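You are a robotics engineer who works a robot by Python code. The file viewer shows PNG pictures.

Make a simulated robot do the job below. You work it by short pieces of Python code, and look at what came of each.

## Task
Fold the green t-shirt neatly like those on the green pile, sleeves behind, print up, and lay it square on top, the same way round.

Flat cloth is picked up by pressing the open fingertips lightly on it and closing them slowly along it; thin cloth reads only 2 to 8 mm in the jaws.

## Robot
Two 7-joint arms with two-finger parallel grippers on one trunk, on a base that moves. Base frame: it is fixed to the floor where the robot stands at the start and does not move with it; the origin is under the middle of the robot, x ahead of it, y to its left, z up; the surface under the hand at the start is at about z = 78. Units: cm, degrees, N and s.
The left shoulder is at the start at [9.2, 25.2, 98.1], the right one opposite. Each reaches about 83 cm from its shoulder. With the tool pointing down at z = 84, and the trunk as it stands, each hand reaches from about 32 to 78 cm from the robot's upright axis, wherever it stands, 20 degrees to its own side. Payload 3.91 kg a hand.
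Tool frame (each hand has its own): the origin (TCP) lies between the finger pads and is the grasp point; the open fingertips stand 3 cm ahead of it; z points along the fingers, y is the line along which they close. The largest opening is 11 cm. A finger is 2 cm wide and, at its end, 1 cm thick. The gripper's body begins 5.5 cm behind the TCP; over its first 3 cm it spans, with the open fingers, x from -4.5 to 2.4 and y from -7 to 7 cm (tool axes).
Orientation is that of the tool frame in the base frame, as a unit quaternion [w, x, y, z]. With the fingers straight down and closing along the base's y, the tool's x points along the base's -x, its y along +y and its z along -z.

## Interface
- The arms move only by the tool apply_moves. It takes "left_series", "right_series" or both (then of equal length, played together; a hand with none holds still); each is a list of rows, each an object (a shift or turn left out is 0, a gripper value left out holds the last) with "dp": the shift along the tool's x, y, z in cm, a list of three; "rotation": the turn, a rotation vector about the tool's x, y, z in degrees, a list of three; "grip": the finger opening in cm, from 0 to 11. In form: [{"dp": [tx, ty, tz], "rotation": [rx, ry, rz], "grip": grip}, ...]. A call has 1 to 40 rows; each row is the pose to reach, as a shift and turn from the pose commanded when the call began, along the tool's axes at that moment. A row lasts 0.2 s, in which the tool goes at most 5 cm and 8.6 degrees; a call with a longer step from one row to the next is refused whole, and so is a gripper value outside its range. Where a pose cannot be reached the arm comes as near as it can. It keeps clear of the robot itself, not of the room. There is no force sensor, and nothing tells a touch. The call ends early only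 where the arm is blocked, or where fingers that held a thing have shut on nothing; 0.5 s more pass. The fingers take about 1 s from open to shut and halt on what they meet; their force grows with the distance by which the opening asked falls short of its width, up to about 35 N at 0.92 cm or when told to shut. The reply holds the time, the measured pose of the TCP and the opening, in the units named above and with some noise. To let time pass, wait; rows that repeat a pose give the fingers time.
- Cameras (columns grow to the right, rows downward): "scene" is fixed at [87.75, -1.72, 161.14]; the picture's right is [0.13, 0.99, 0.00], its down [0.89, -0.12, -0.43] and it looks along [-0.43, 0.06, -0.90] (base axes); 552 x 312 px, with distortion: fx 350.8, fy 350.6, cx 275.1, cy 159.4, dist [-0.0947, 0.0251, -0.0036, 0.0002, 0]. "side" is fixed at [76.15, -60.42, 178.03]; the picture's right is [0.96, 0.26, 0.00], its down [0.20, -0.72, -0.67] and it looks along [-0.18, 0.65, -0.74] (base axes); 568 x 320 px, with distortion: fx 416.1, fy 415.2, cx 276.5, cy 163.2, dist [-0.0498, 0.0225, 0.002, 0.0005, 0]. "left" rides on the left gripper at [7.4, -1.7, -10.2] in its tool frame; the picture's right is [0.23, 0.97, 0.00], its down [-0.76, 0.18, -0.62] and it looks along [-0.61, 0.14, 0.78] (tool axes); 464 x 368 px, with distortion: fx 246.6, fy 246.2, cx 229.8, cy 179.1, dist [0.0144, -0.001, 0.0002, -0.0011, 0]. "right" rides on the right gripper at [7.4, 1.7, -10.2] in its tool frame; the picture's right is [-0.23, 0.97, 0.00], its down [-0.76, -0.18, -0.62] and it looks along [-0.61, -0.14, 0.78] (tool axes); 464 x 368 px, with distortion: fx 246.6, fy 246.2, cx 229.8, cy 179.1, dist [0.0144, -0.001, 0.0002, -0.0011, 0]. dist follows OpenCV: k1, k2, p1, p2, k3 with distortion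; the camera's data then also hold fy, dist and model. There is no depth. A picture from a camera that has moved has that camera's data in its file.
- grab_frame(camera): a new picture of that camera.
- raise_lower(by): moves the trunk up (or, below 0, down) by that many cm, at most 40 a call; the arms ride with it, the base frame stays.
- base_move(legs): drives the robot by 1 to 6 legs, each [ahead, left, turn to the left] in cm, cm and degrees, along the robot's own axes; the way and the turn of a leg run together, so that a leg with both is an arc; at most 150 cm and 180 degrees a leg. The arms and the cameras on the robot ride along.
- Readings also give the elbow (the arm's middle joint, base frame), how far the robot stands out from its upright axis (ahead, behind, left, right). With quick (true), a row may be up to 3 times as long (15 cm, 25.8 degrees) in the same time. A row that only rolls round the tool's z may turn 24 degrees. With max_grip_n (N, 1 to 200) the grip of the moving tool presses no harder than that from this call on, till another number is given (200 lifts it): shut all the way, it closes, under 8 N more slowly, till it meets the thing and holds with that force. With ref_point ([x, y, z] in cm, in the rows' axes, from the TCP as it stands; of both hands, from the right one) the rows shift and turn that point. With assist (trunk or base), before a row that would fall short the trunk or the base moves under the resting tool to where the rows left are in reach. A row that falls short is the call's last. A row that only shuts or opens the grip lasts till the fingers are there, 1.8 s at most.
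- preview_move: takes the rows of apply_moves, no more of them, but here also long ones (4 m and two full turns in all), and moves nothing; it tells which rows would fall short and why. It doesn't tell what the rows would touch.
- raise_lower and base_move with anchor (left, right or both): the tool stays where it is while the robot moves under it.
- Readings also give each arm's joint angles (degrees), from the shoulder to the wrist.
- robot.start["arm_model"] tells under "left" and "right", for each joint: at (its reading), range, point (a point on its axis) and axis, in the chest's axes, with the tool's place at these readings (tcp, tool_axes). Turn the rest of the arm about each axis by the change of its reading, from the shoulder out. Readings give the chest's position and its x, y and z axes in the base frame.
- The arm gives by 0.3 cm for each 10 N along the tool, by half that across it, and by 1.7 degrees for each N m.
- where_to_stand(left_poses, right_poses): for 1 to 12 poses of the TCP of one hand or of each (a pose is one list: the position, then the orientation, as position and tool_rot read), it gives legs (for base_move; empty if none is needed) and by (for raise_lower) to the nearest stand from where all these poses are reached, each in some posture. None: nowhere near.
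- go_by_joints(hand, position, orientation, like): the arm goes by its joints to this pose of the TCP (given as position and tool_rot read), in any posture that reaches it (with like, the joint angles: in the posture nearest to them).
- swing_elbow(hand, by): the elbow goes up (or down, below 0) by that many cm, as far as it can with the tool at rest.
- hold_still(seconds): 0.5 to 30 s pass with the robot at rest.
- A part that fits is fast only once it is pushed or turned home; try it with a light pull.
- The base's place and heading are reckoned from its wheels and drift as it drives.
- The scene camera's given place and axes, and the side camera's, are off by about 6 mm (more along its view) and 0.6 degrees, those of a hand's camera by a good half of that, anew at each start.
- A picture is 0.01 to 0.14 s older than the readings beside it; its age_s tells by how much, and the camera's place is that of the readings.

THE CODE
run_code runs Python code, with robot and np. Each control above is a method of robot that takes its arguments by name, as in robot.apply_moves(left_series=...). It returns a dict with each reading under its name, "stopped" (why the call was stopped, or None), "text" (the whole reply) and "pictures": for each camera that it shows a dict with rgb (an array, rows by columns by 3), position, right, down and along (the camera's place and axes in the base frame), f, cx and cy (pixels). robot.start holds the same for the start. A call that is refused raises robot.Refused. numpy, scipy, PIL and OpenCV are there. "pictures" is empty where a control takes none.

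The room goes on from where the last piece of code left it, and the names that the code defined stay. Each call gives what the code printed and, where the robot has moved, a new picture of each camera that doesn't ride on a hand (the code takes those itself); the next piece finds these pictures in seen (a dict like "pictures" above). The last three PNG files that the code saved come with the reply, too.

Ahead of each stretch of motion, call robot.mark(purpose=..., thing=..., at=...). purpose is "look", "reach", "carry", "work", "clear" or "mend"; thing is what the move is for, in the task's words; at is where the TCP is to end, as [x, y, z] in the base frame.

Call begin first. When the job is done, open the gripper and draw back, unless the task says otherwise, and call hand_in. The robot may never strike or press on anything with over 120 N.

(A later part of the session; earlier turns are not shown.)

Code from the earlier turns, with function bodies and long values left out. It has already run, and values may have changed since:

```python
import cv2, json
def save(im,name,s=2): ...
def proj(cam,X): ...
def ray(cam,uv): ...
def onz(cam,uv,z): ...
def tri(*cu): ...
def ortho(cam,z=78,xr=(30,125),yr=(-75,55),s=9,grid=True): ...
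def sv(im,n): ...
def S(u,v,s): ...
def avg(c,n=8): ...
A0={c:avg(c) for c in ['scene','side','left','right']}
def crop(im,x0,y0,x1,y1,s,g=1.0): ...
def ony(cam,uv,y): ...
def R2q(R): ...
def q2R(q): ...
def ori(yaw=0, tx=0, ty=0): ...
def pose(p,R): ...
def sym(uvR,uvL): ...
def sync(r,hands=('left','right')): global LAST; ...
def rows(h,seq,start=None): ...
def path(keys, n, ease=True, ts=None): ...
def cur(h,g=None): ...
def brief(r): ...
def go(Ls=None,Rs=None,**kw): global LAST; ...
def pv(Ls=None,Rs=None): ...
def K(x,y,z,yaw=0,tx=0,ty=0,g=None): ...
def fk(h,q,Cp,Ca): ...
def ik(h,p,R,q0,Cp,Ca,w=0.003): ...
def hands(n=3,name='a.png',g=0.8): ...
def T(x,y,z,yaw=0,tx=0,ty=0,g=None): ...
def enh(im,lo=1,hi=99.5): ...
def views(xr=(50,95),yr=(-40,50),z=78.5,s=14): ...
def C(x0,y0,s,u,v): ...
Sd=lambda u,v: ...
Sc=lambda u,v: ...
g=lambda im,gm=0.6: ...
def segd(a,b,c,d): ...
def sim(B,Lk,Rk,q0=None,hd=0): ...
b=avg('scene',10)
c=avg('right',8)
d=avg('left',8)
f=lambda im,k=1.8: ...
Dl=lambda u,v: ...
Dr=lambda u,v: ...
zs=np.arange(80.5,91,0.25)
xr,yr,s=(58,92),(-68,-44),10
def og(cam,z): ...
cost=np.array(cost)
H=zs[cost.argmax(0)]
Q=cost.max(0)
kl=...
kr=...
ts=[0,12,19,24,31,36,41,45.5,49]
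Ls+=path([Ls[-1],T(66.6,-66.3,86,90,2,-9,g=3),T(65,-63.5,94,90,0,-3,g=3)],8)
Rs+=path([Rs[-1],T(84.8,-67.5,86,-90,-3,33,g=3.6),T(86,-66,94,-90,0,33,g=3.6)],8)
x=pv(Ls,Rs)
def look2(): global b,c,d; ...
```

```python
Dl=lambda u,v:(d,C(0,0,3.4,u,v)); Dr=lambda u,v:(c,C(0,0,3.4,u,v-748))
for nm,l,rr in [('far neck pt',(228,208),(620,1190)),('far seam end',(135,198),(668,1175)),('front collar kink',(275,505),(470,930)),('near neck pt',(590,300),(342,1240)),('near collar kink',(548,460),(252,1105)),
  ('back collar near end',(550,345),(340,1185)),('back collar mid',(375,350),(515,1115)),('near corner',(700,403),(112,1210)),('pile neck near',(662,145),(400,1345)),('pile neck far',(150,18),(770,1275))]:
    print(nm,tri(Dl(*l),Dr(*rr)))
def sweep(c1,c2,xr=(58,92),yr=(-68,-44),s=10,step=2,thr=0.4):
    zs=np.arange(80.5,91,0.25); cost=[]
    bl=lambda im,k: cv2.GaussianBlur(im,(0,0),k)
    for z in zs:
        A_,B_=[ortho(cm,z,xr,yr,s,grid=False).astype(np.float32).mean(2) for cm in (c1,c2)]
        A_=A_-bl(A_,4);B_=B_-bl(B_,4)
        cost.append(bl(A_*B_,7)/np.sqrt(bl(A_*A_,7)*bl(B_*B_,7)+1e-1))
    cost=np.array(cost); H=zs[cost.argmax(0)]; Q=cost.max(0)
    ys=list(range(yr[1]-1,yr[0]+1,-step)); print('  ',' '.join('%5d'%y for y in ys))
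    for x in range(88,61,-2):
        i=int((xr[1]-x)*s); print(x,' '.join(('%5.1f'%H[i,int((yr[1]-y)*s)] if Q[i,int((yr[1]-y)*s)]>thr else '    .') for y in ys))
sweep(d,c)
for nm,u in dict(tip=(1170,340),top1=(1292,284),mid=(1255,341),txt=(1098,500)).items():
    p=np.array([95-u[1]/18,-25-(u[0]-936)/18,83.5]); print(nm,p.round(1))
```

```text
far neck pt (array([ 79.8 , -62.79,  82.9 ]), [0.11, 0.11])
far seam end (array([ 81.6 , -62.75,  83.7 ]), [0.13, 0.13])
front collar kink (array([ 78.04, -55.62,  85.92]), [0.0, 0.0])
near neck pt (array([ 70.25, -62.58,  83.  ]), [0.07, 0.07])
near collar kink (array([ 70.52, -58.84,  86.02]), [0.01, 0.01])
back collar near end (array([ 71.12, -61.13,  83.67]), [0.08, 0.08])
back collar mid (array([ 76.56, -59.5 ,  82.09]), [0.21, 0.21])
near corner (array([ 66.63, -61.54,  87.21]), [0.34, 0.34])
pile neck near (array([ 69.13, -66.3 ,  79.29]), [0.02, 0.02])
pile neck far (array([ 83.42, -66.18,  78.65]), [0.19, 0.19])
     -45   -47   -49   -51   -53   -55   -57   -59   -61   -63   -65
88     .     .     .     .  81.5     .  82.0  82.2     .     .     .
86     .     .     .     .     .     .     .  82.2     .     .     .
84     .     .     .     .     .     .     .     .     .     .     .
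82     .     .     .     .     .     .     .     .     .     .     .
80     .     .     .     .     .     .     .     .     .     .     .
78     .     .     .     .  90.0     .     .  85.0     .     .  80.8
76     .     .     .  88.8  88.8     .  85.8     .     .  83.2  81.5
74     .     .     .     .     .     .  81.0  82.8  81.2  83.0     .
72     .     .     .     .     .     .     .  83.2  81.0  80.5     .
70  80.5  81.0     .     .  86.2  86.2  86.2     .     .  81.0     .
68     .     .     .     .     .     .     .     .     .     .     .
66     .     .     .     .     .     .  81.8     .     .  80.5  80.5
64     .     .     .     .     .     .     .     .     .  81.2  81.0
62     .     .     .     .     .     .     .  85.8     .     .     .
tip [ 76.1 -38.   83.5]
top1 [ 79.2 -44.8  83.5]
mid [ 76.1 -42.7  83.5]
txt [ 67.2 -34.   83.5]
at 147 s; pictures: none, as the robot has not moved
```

```python
robot.mark(purpose='mend',thing='smooth the shoulders of the green t-shirt outward',at=[76,-59.5,87])
# inner finger centre = hand centre +/- 4.5 at an opening of 8
kl=[(65.2,-60,89,8),(65.1,-59.5,85.3,8),(64.5,-59.5,84.1,8),(62,-59.7,83.9,8),(59.2,-60,83.7,8),(58,-60,84.6,8),(58.5,-60.5,88,8),(62,-61,94,8)]
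kr=[(86,-60.5,89,8),(85.9,-59.5,85.3,8),(86.5,-59.5,84.1,8),(89,-59.7,83.9,8),(91.8,-60,83.7,8),(93,-60,84.6,8),(92.5,-60.5,88,8),(88,-62,94,8)]
ts=[0,6,10,12,16,20,22,25,31]
Ls=path([cur('left',3)]+[T(x,y,z,90,0,-14,g=g) for x,y,z,g in kl],26,ts=ts)
Rs=path([cur('right',3.7)]+[T(x,y,z,-90,0,t,g=g) for (x,y,z,g),t in zip(kr,[20,16,15,15,15,15,17,22])],26,ts=ts)
x=pv(Ls,Rs)
if 'every row' in x['text']:
    r=go(Ls,Rs); look2()
```

```text
every row is in reach
left [61.97, -60.3, 96.91] err [-0.03 -0.03 -0.  ] w 8.02 q [113.8, -3.7, -80.2, 108.3, -98.2, 89.0, 30.1] elb [74.81, -28.31, 109.49]
right [88.0, -63.11, 96.84] err [0.   0.01 0.06] w 7.98 q [111.9, 30.4, -74.4, 79.9, -81.3, 87.0, -50.1] elb [62.41, -86.71, 109.01]
t 153.1 stopped None base [32.51, -41.81, -9.3] chest [37.36, -42.54, 112.63] trunk [-38.2, 13.2]
at 153 s; pictures: scene, side, a.png, b.png
```

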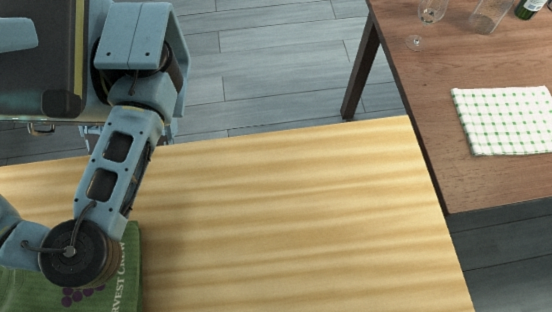

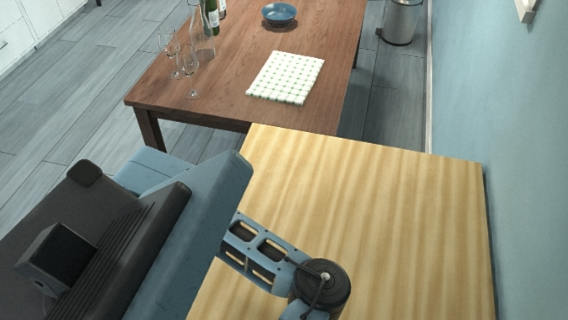

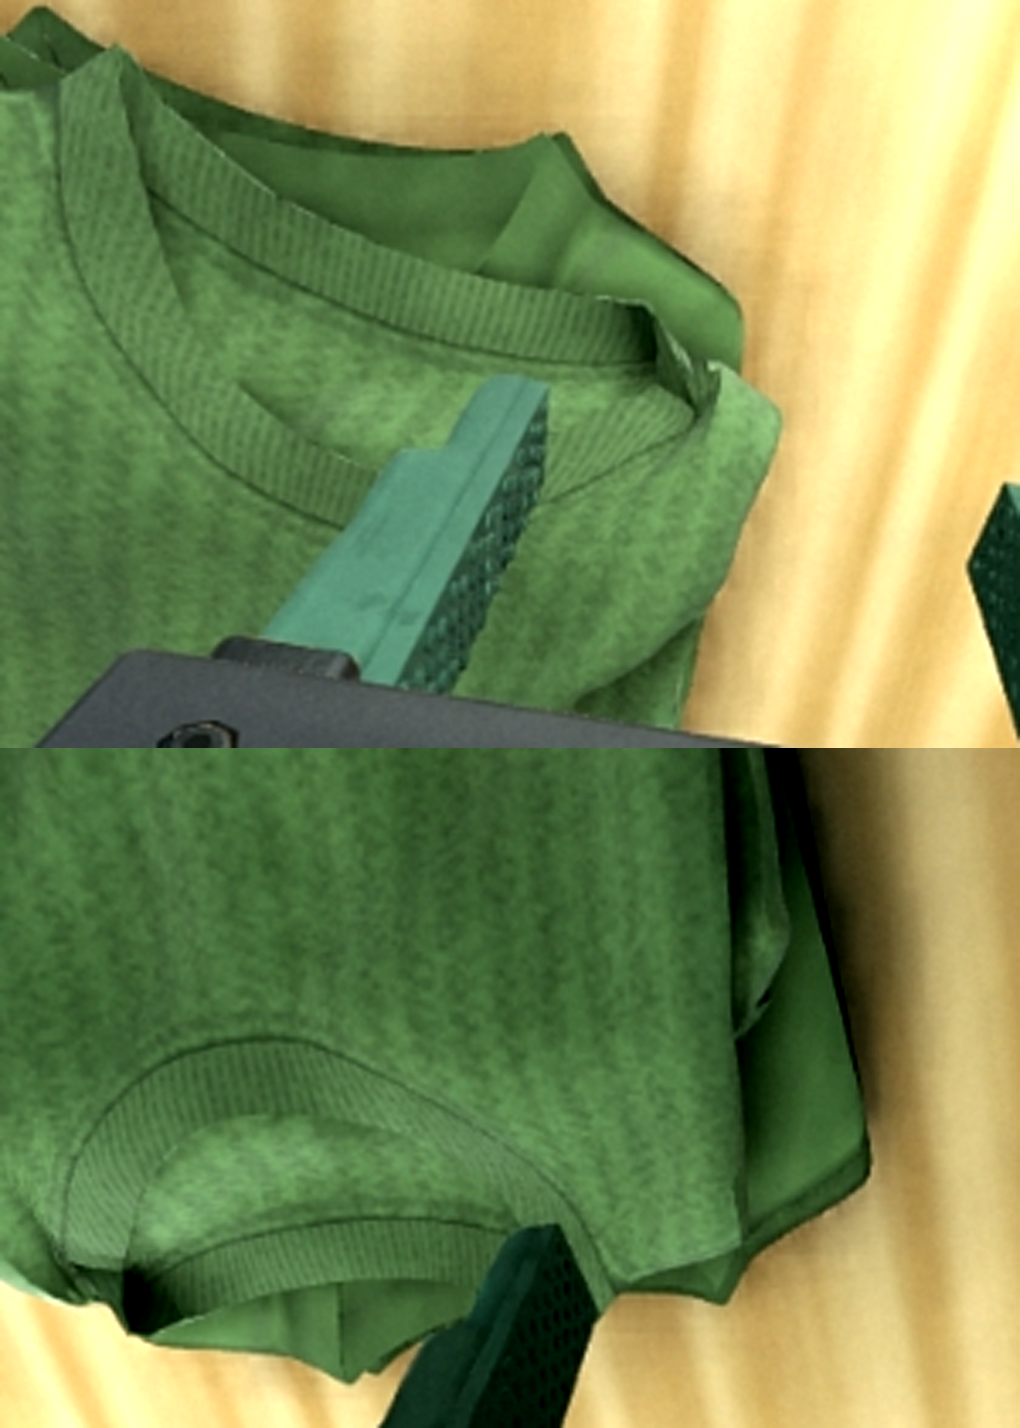

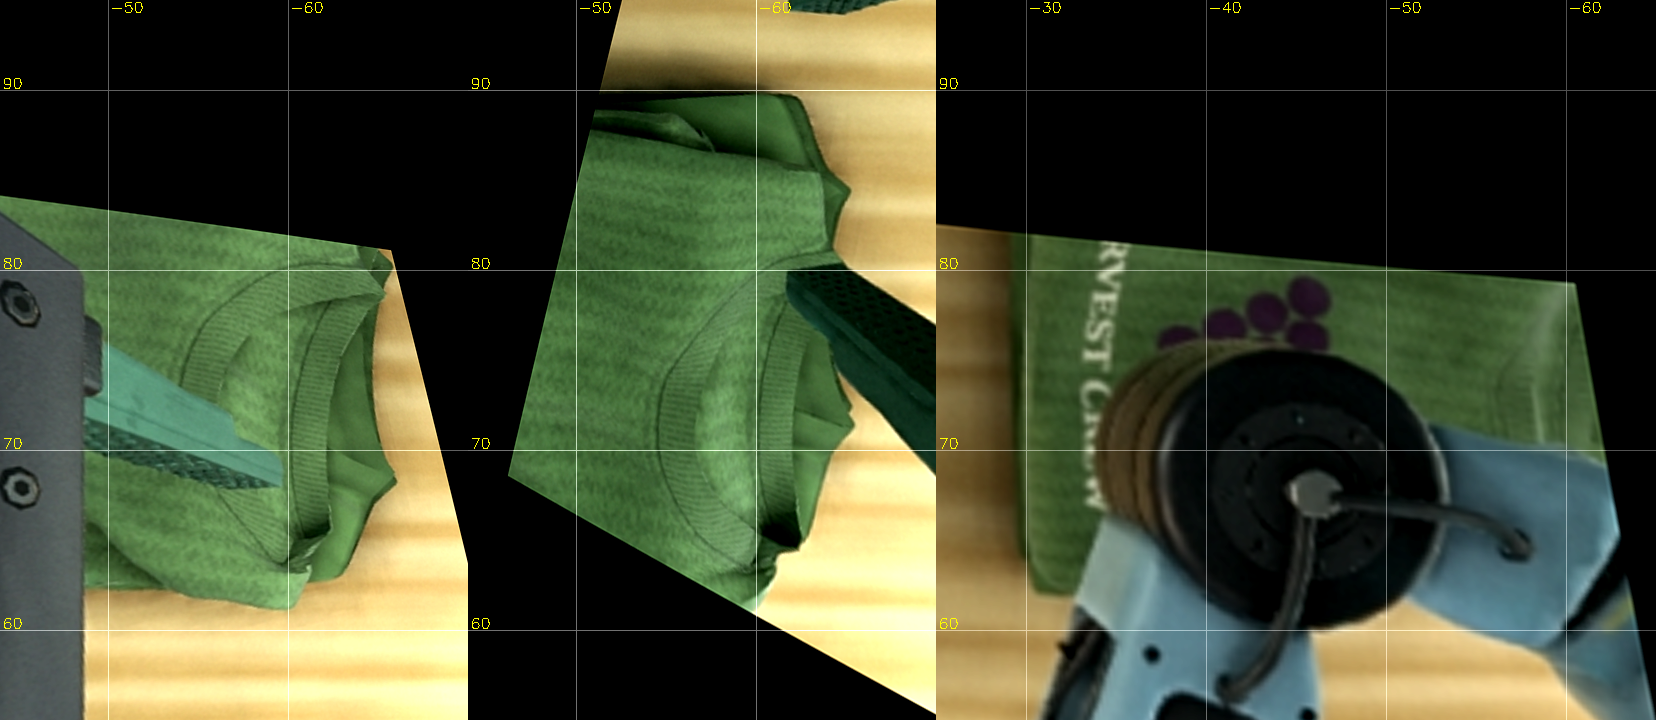

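```python
robot.mark(purpose='mend',thing='square the top half of the green t-shirt on the pile',at=[84.5,-54,86.2])
Ls=path([cur('left',8),K(64,-35,101,70,0,-6,g=9),K(66,-6,101,35,g=11)],17)
Rs=path([cur('right',8),T(83,-56,89,-90,0,8,g=4.5),T(81.8,-54,85.3,-90,0,0,g=4),T(81.8,-54,83.3,-90,0,0,g=4)],17,ts=[0,10,15,19])
x=pv(Ls,Rs)
if 'every row' in x['text']:
    r=go(Ls,Rs)
    b=avg('scene',6); c=avg('right',4)
    sv(f(ortho(b,83.8,(55,90),(-68,-22),22),1.5),'b.png'); sv(f(crop(c['rgb'],0,0,464,240,3),2),'a.png')
```

```text
left hand would fall short: row 10, 11, 12, 13, 14, 15, 16, 17 (row 10: joint 4 at its end (1 is at the shoulder); short by 3.9 cm and 5.0 degrees; another posture of the arm reaches the last pose; with assist the robot looks for a place from which the rows are in reach)
at 153 s; pictures: scene, side
```

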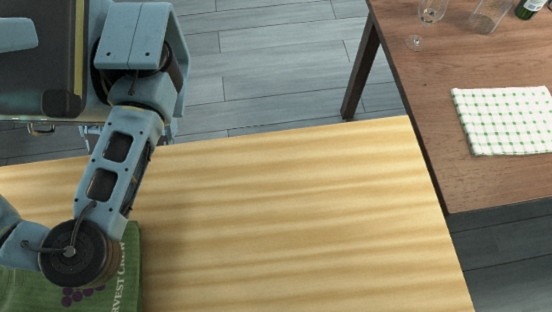

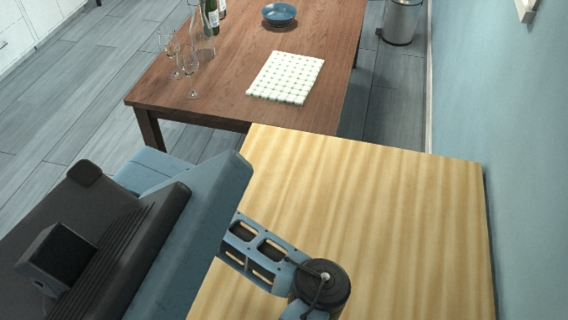

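```python
Ls=path([cur('left',8),K(72,-33,102,70,0,-6,g=9),K(75,-3,102,35,g=11)],18)
Rs=path([cur('right',8),T(83,-56,89,-90,0,8,g=4.5),T(81.8,-54,85.3,-90,0,0,g=4),T(81.8,-54,83.3,-90,0,0,g=4)],18,ts=[0,10,15,19])
x=pv(Ls,Rs)
if 'every row' in x['text']:
    r=go(Ls,Rs)
    b=avg('scene',6); c=avg('right',4)
    sv(f(ortho(b,83.8,(55,90),(-68,-22),22),1.5),'b.png'); sv(f(crop(c['rgb'],0,0,464,240,3),2),'a.png')
```

```text
every row is in reach
left [75.03, -2.94, 102.01] err [0.03 0.06 0.01] w 10.96 q [104.2, 90.7, -58.7, 121.8, -80.6, 104.2, -103.7] elb [50.9, 14.52, 112.91]
right [81.84, -53.94, 86.41] err [0.04 0.06 0.11] w 3.97 q [109.3, 18.0, -89.2, 90.9, -98.6, 88.2, -26.2] elb [65.63, -80.19, 106.81]
t 157.1 stopped None base [32.51, -41.81, -9.3] chest [37.31, -42.53, 112.84] trunk [-38.2, 13.2]
at 157 s; pictures: scene, side, b.png, a.png
```

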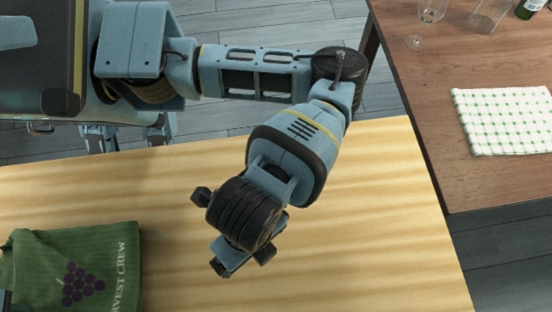

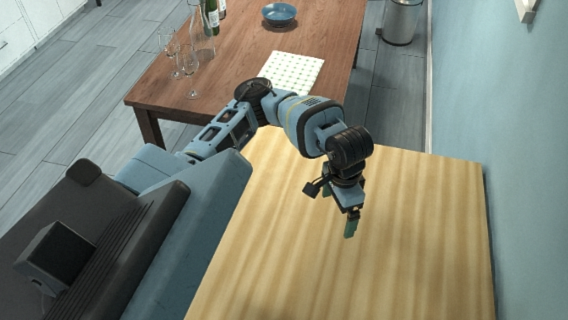

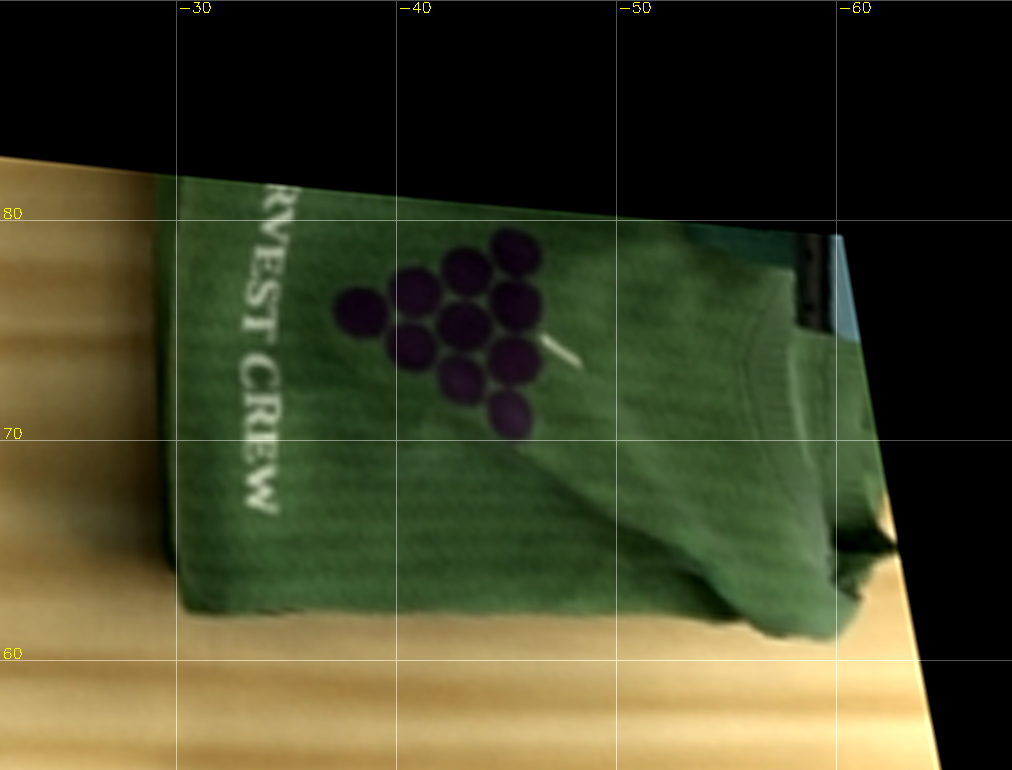

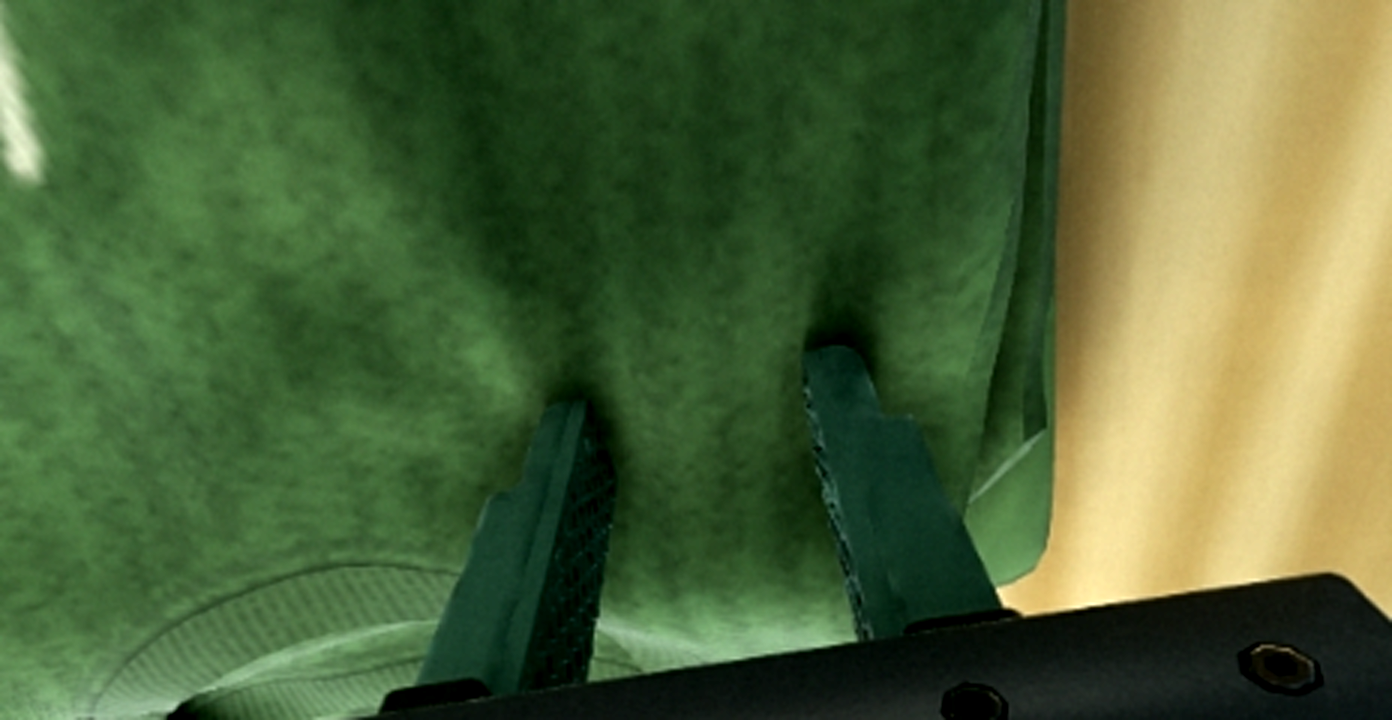

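```python
Rs=path([cur('right'),T(84.4,-54,83.3,-90)],6)
r=go(None,Rs)
b=avg('scene',6); c=avg('right',4)
sv(f(ortho(b,83.8,(55,90),(-68,-22),22),1.5),'b.png'); sv(f(crop(c['rgb'],0,0,464,240,3),2),'a.png')
```

```text
left [74.99, -2.98, 102.02] err [-0.01  0.02  0.02] w 10.96 q [104.2, 90.7, -58.7, 121.9, -80.6, 104.2, -103.5] elb [50.9, 14.52, 112.91]
right [84.43, -53.93, 86.39] err [0.03 0.07 0.09] w 3.99 q [109.6, 15.4, -88.9, 83.6, -98.1, 87.9, -30.9] elb [66.2, -78.79, 106.89]
t 158.8 stopped None base [32.51, -41.81, -9.3] chest [37.3, -42.52, 112.83] trunk [-38.2, 13.2]
at 159 s; pictures: scene, side, b.png, a.png
```

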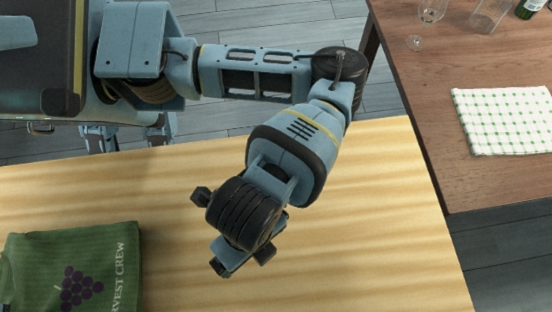

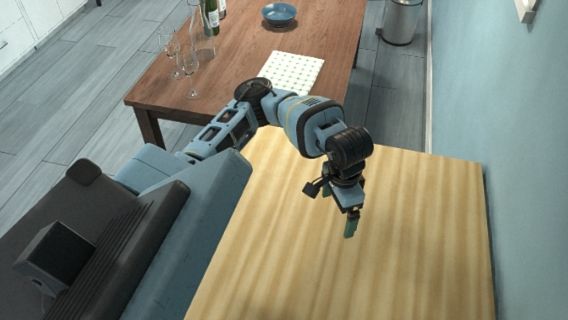

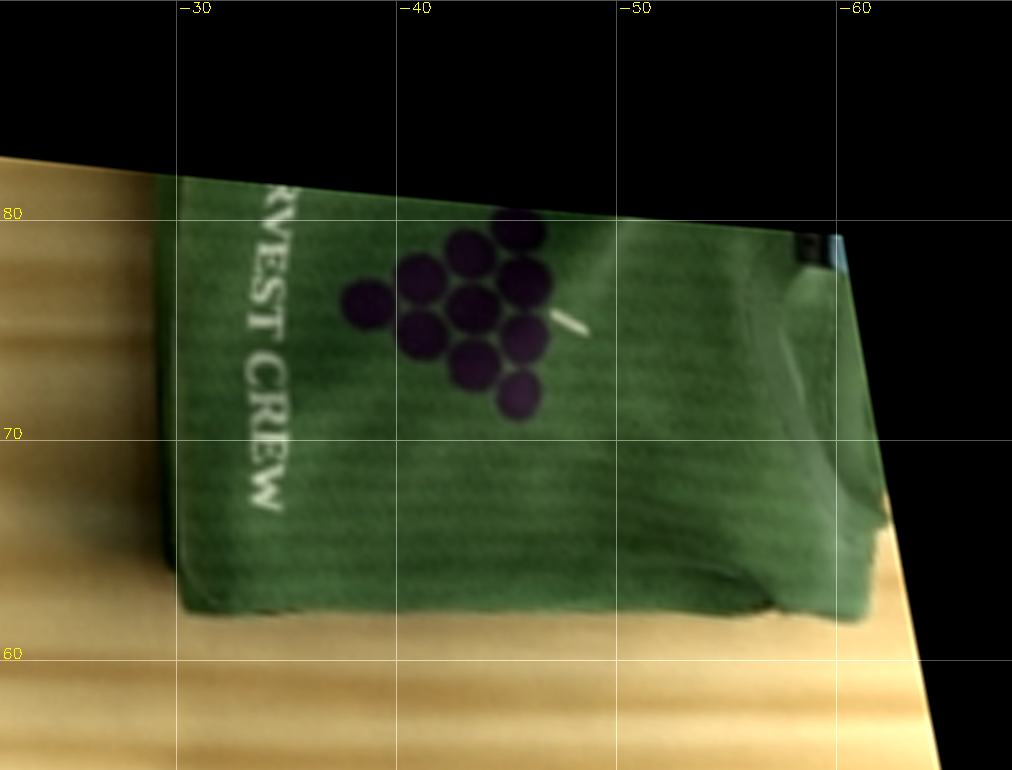

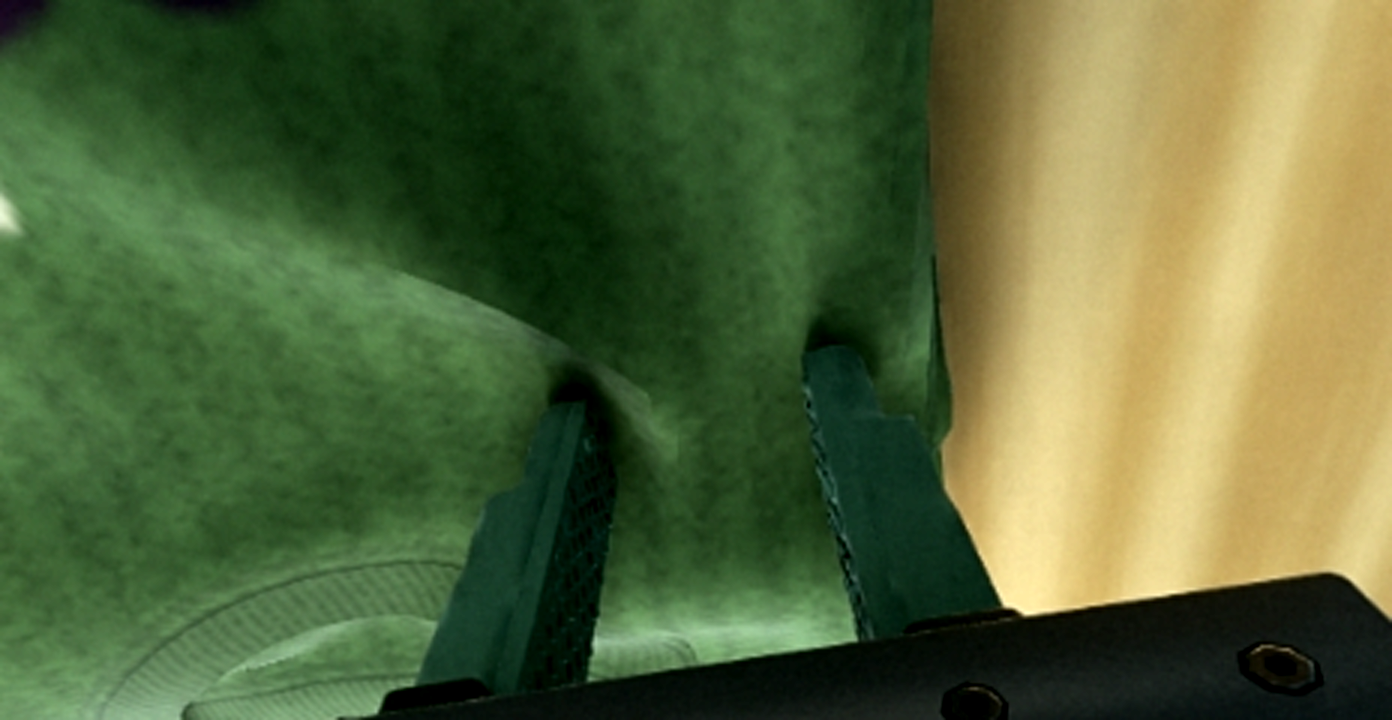

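```python
robot.mark(purpose='clear',thing='folded green t-shirt on the pile',at=[80,-68,110])
Rs=path([cur('right',4),T(84.4,-54,86.5,-90,0,0,g=4),T(83,-59,97,-90,0,15,g=9),T(79,-65,107,-90,0,32,g=11)],14)
x=pv(None,Rs)
if 'every row' in x['text']:
    r=go(None,Rs)
    b=avg('scene',8); c=avg('right',6)
    sv(np.hstack([f(ortho(b,84,(55,95),(-72,-24),16),1.5),f(ortho(c,84,(55,95),(-72,-24),16),1.8)]),'b.png'); sv(f(crop(c['rgb'],0,0,464,240,3),1.8),'a.png')
```

```text
every row is in reach
left [75.01, -2.97, 102.02] err [0.01 0.03 0.02] w 10.96 q [104.3, 90.7, -58.6, 121.9, -80.5, 104.3, -103.5] elb [50.89, 14.5, 112.82]
right [78.97, -66.6, 109.56] err [-0.03 -0.01  0.02] w 10.98 q [116.1, 45.1, -62.5, 97.0, -65.6, 92.8, -41.4] elb [56.7, -93.19, 112.2]
t 162.6 stopped None base [32.51, -41.8, -9.3] chest [37.35, -42.51, 112.77] trunk [-38.2, 13.2]
at 163 s; pictures: scene, side, b.png, a.png
```

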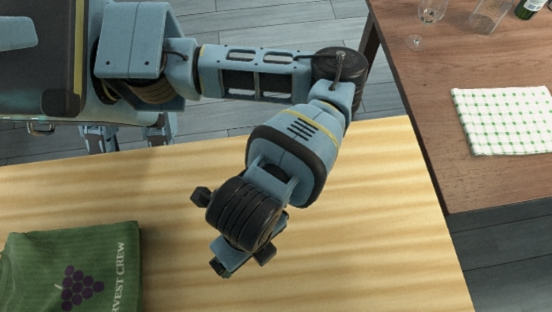

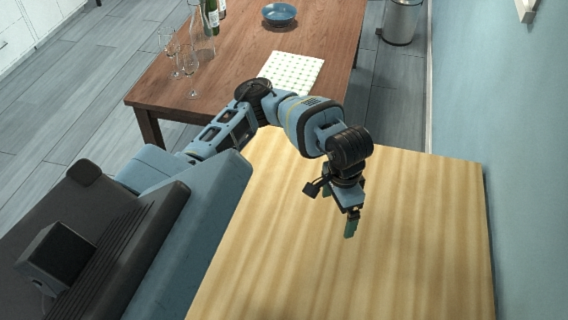

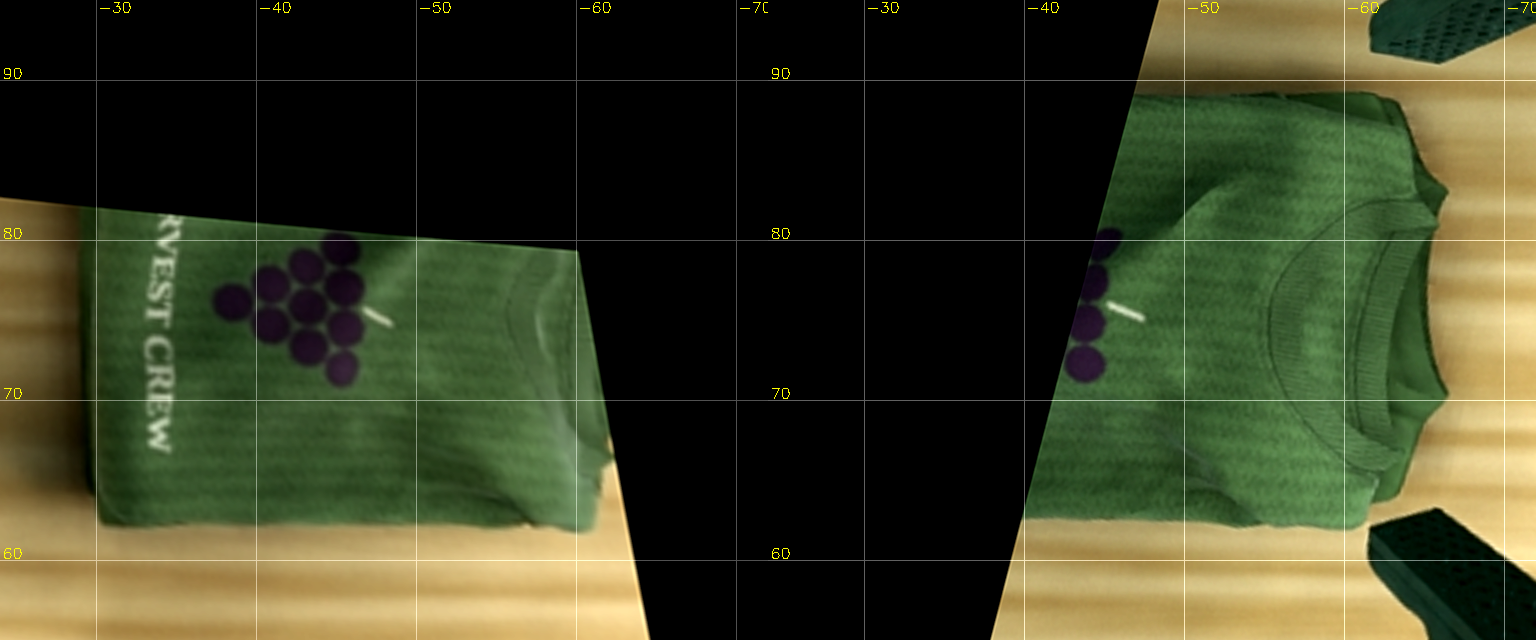

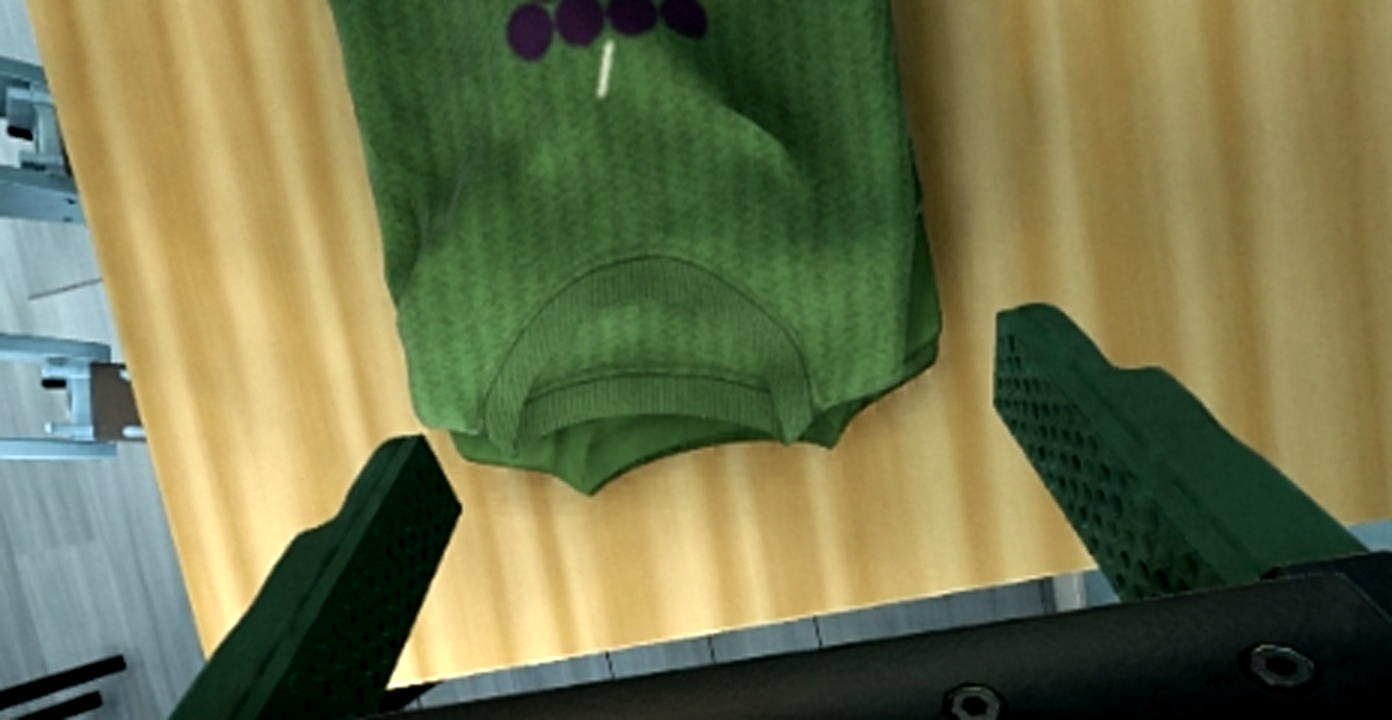

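```python
Cc=lambda u,v:(c,S(u,v,3))
def Bo(u,v): return (b,tuple(proj(b,[95-v/16,-24-u/16,84])))
print('stem tip',tri(Cc(602,96),Bo(390,324)),'grape',tri(Cc(530,31),Bo(342,369)))
print('front collar',tri(Cc(650,256),Bo(507,318)),'near shoulder',tri(Cc(420,424),Bo(590,529)))
s2=avg('side',6)
sv(np.vstack([np.hstack([crop(A0['side']['rgb'],130,0,420,125,2.4),crop(s2['rgb'],130,0,420,125,2.4)]),np.hstack([crop(A0['scene']['rgb'],262,0,552,170,2.4),crop(b['rgb'],262,0,552,170,2.4)])]),'a.png')
sv(np.hstack([crop(A0['scene']['rgb'],0,200,170,312,4),crop(b['rgb'],0,200,170,312,4)]),'b.png')
```

```text
stem tip (array([ 75.08, -47.86,  84.81]), [0.19, 0.19]) grape (array([ 72.42, -44.55,  85.41]), [0.19, 0.19])
front collar (array([ 75.59, -55.41,  84.36]), [0.4, 0.4]) near shoulder (array([ 61.91, -61.01,  83.79]), [0.05, 0.05])
at 163 s; pictures: a.png, b.png
```

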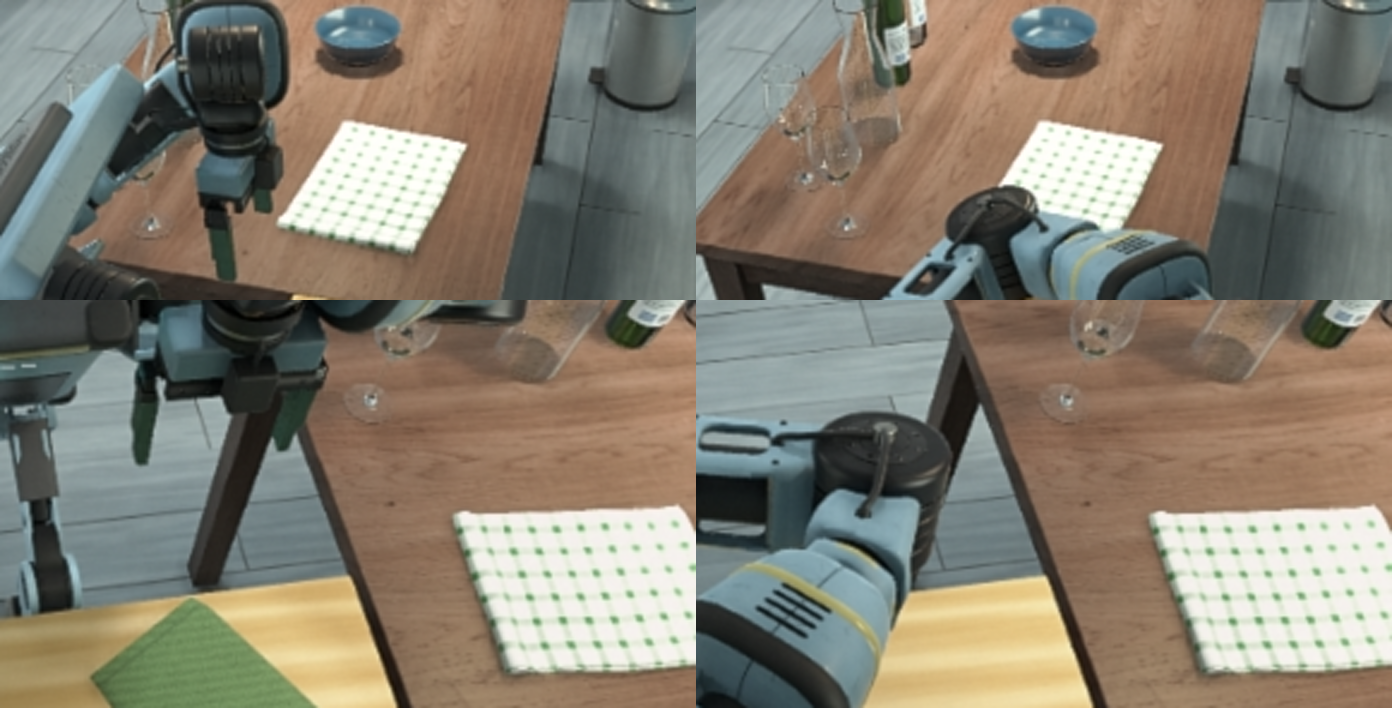

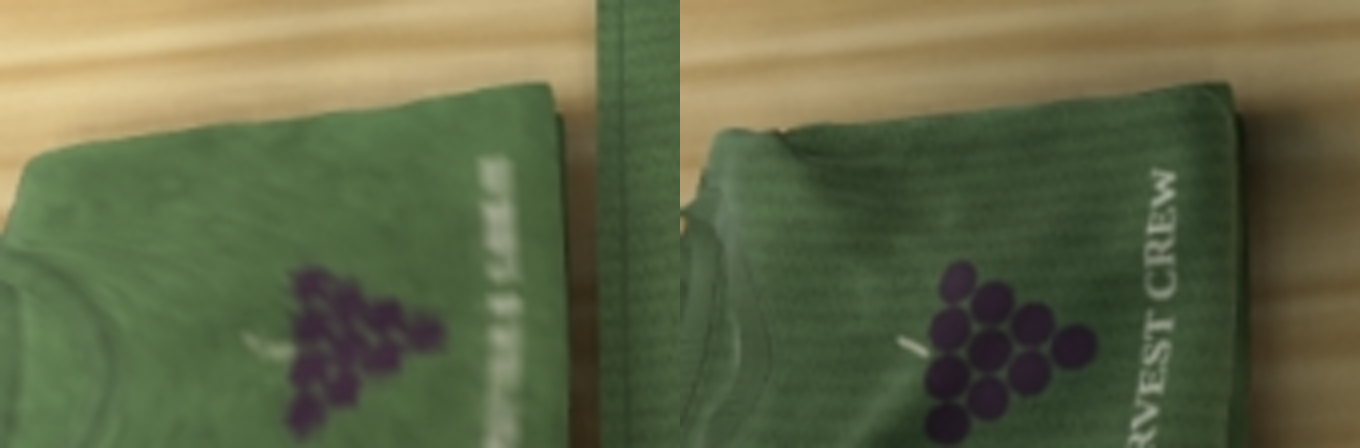

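Request:
hand_in()

```text
Handed in.
```

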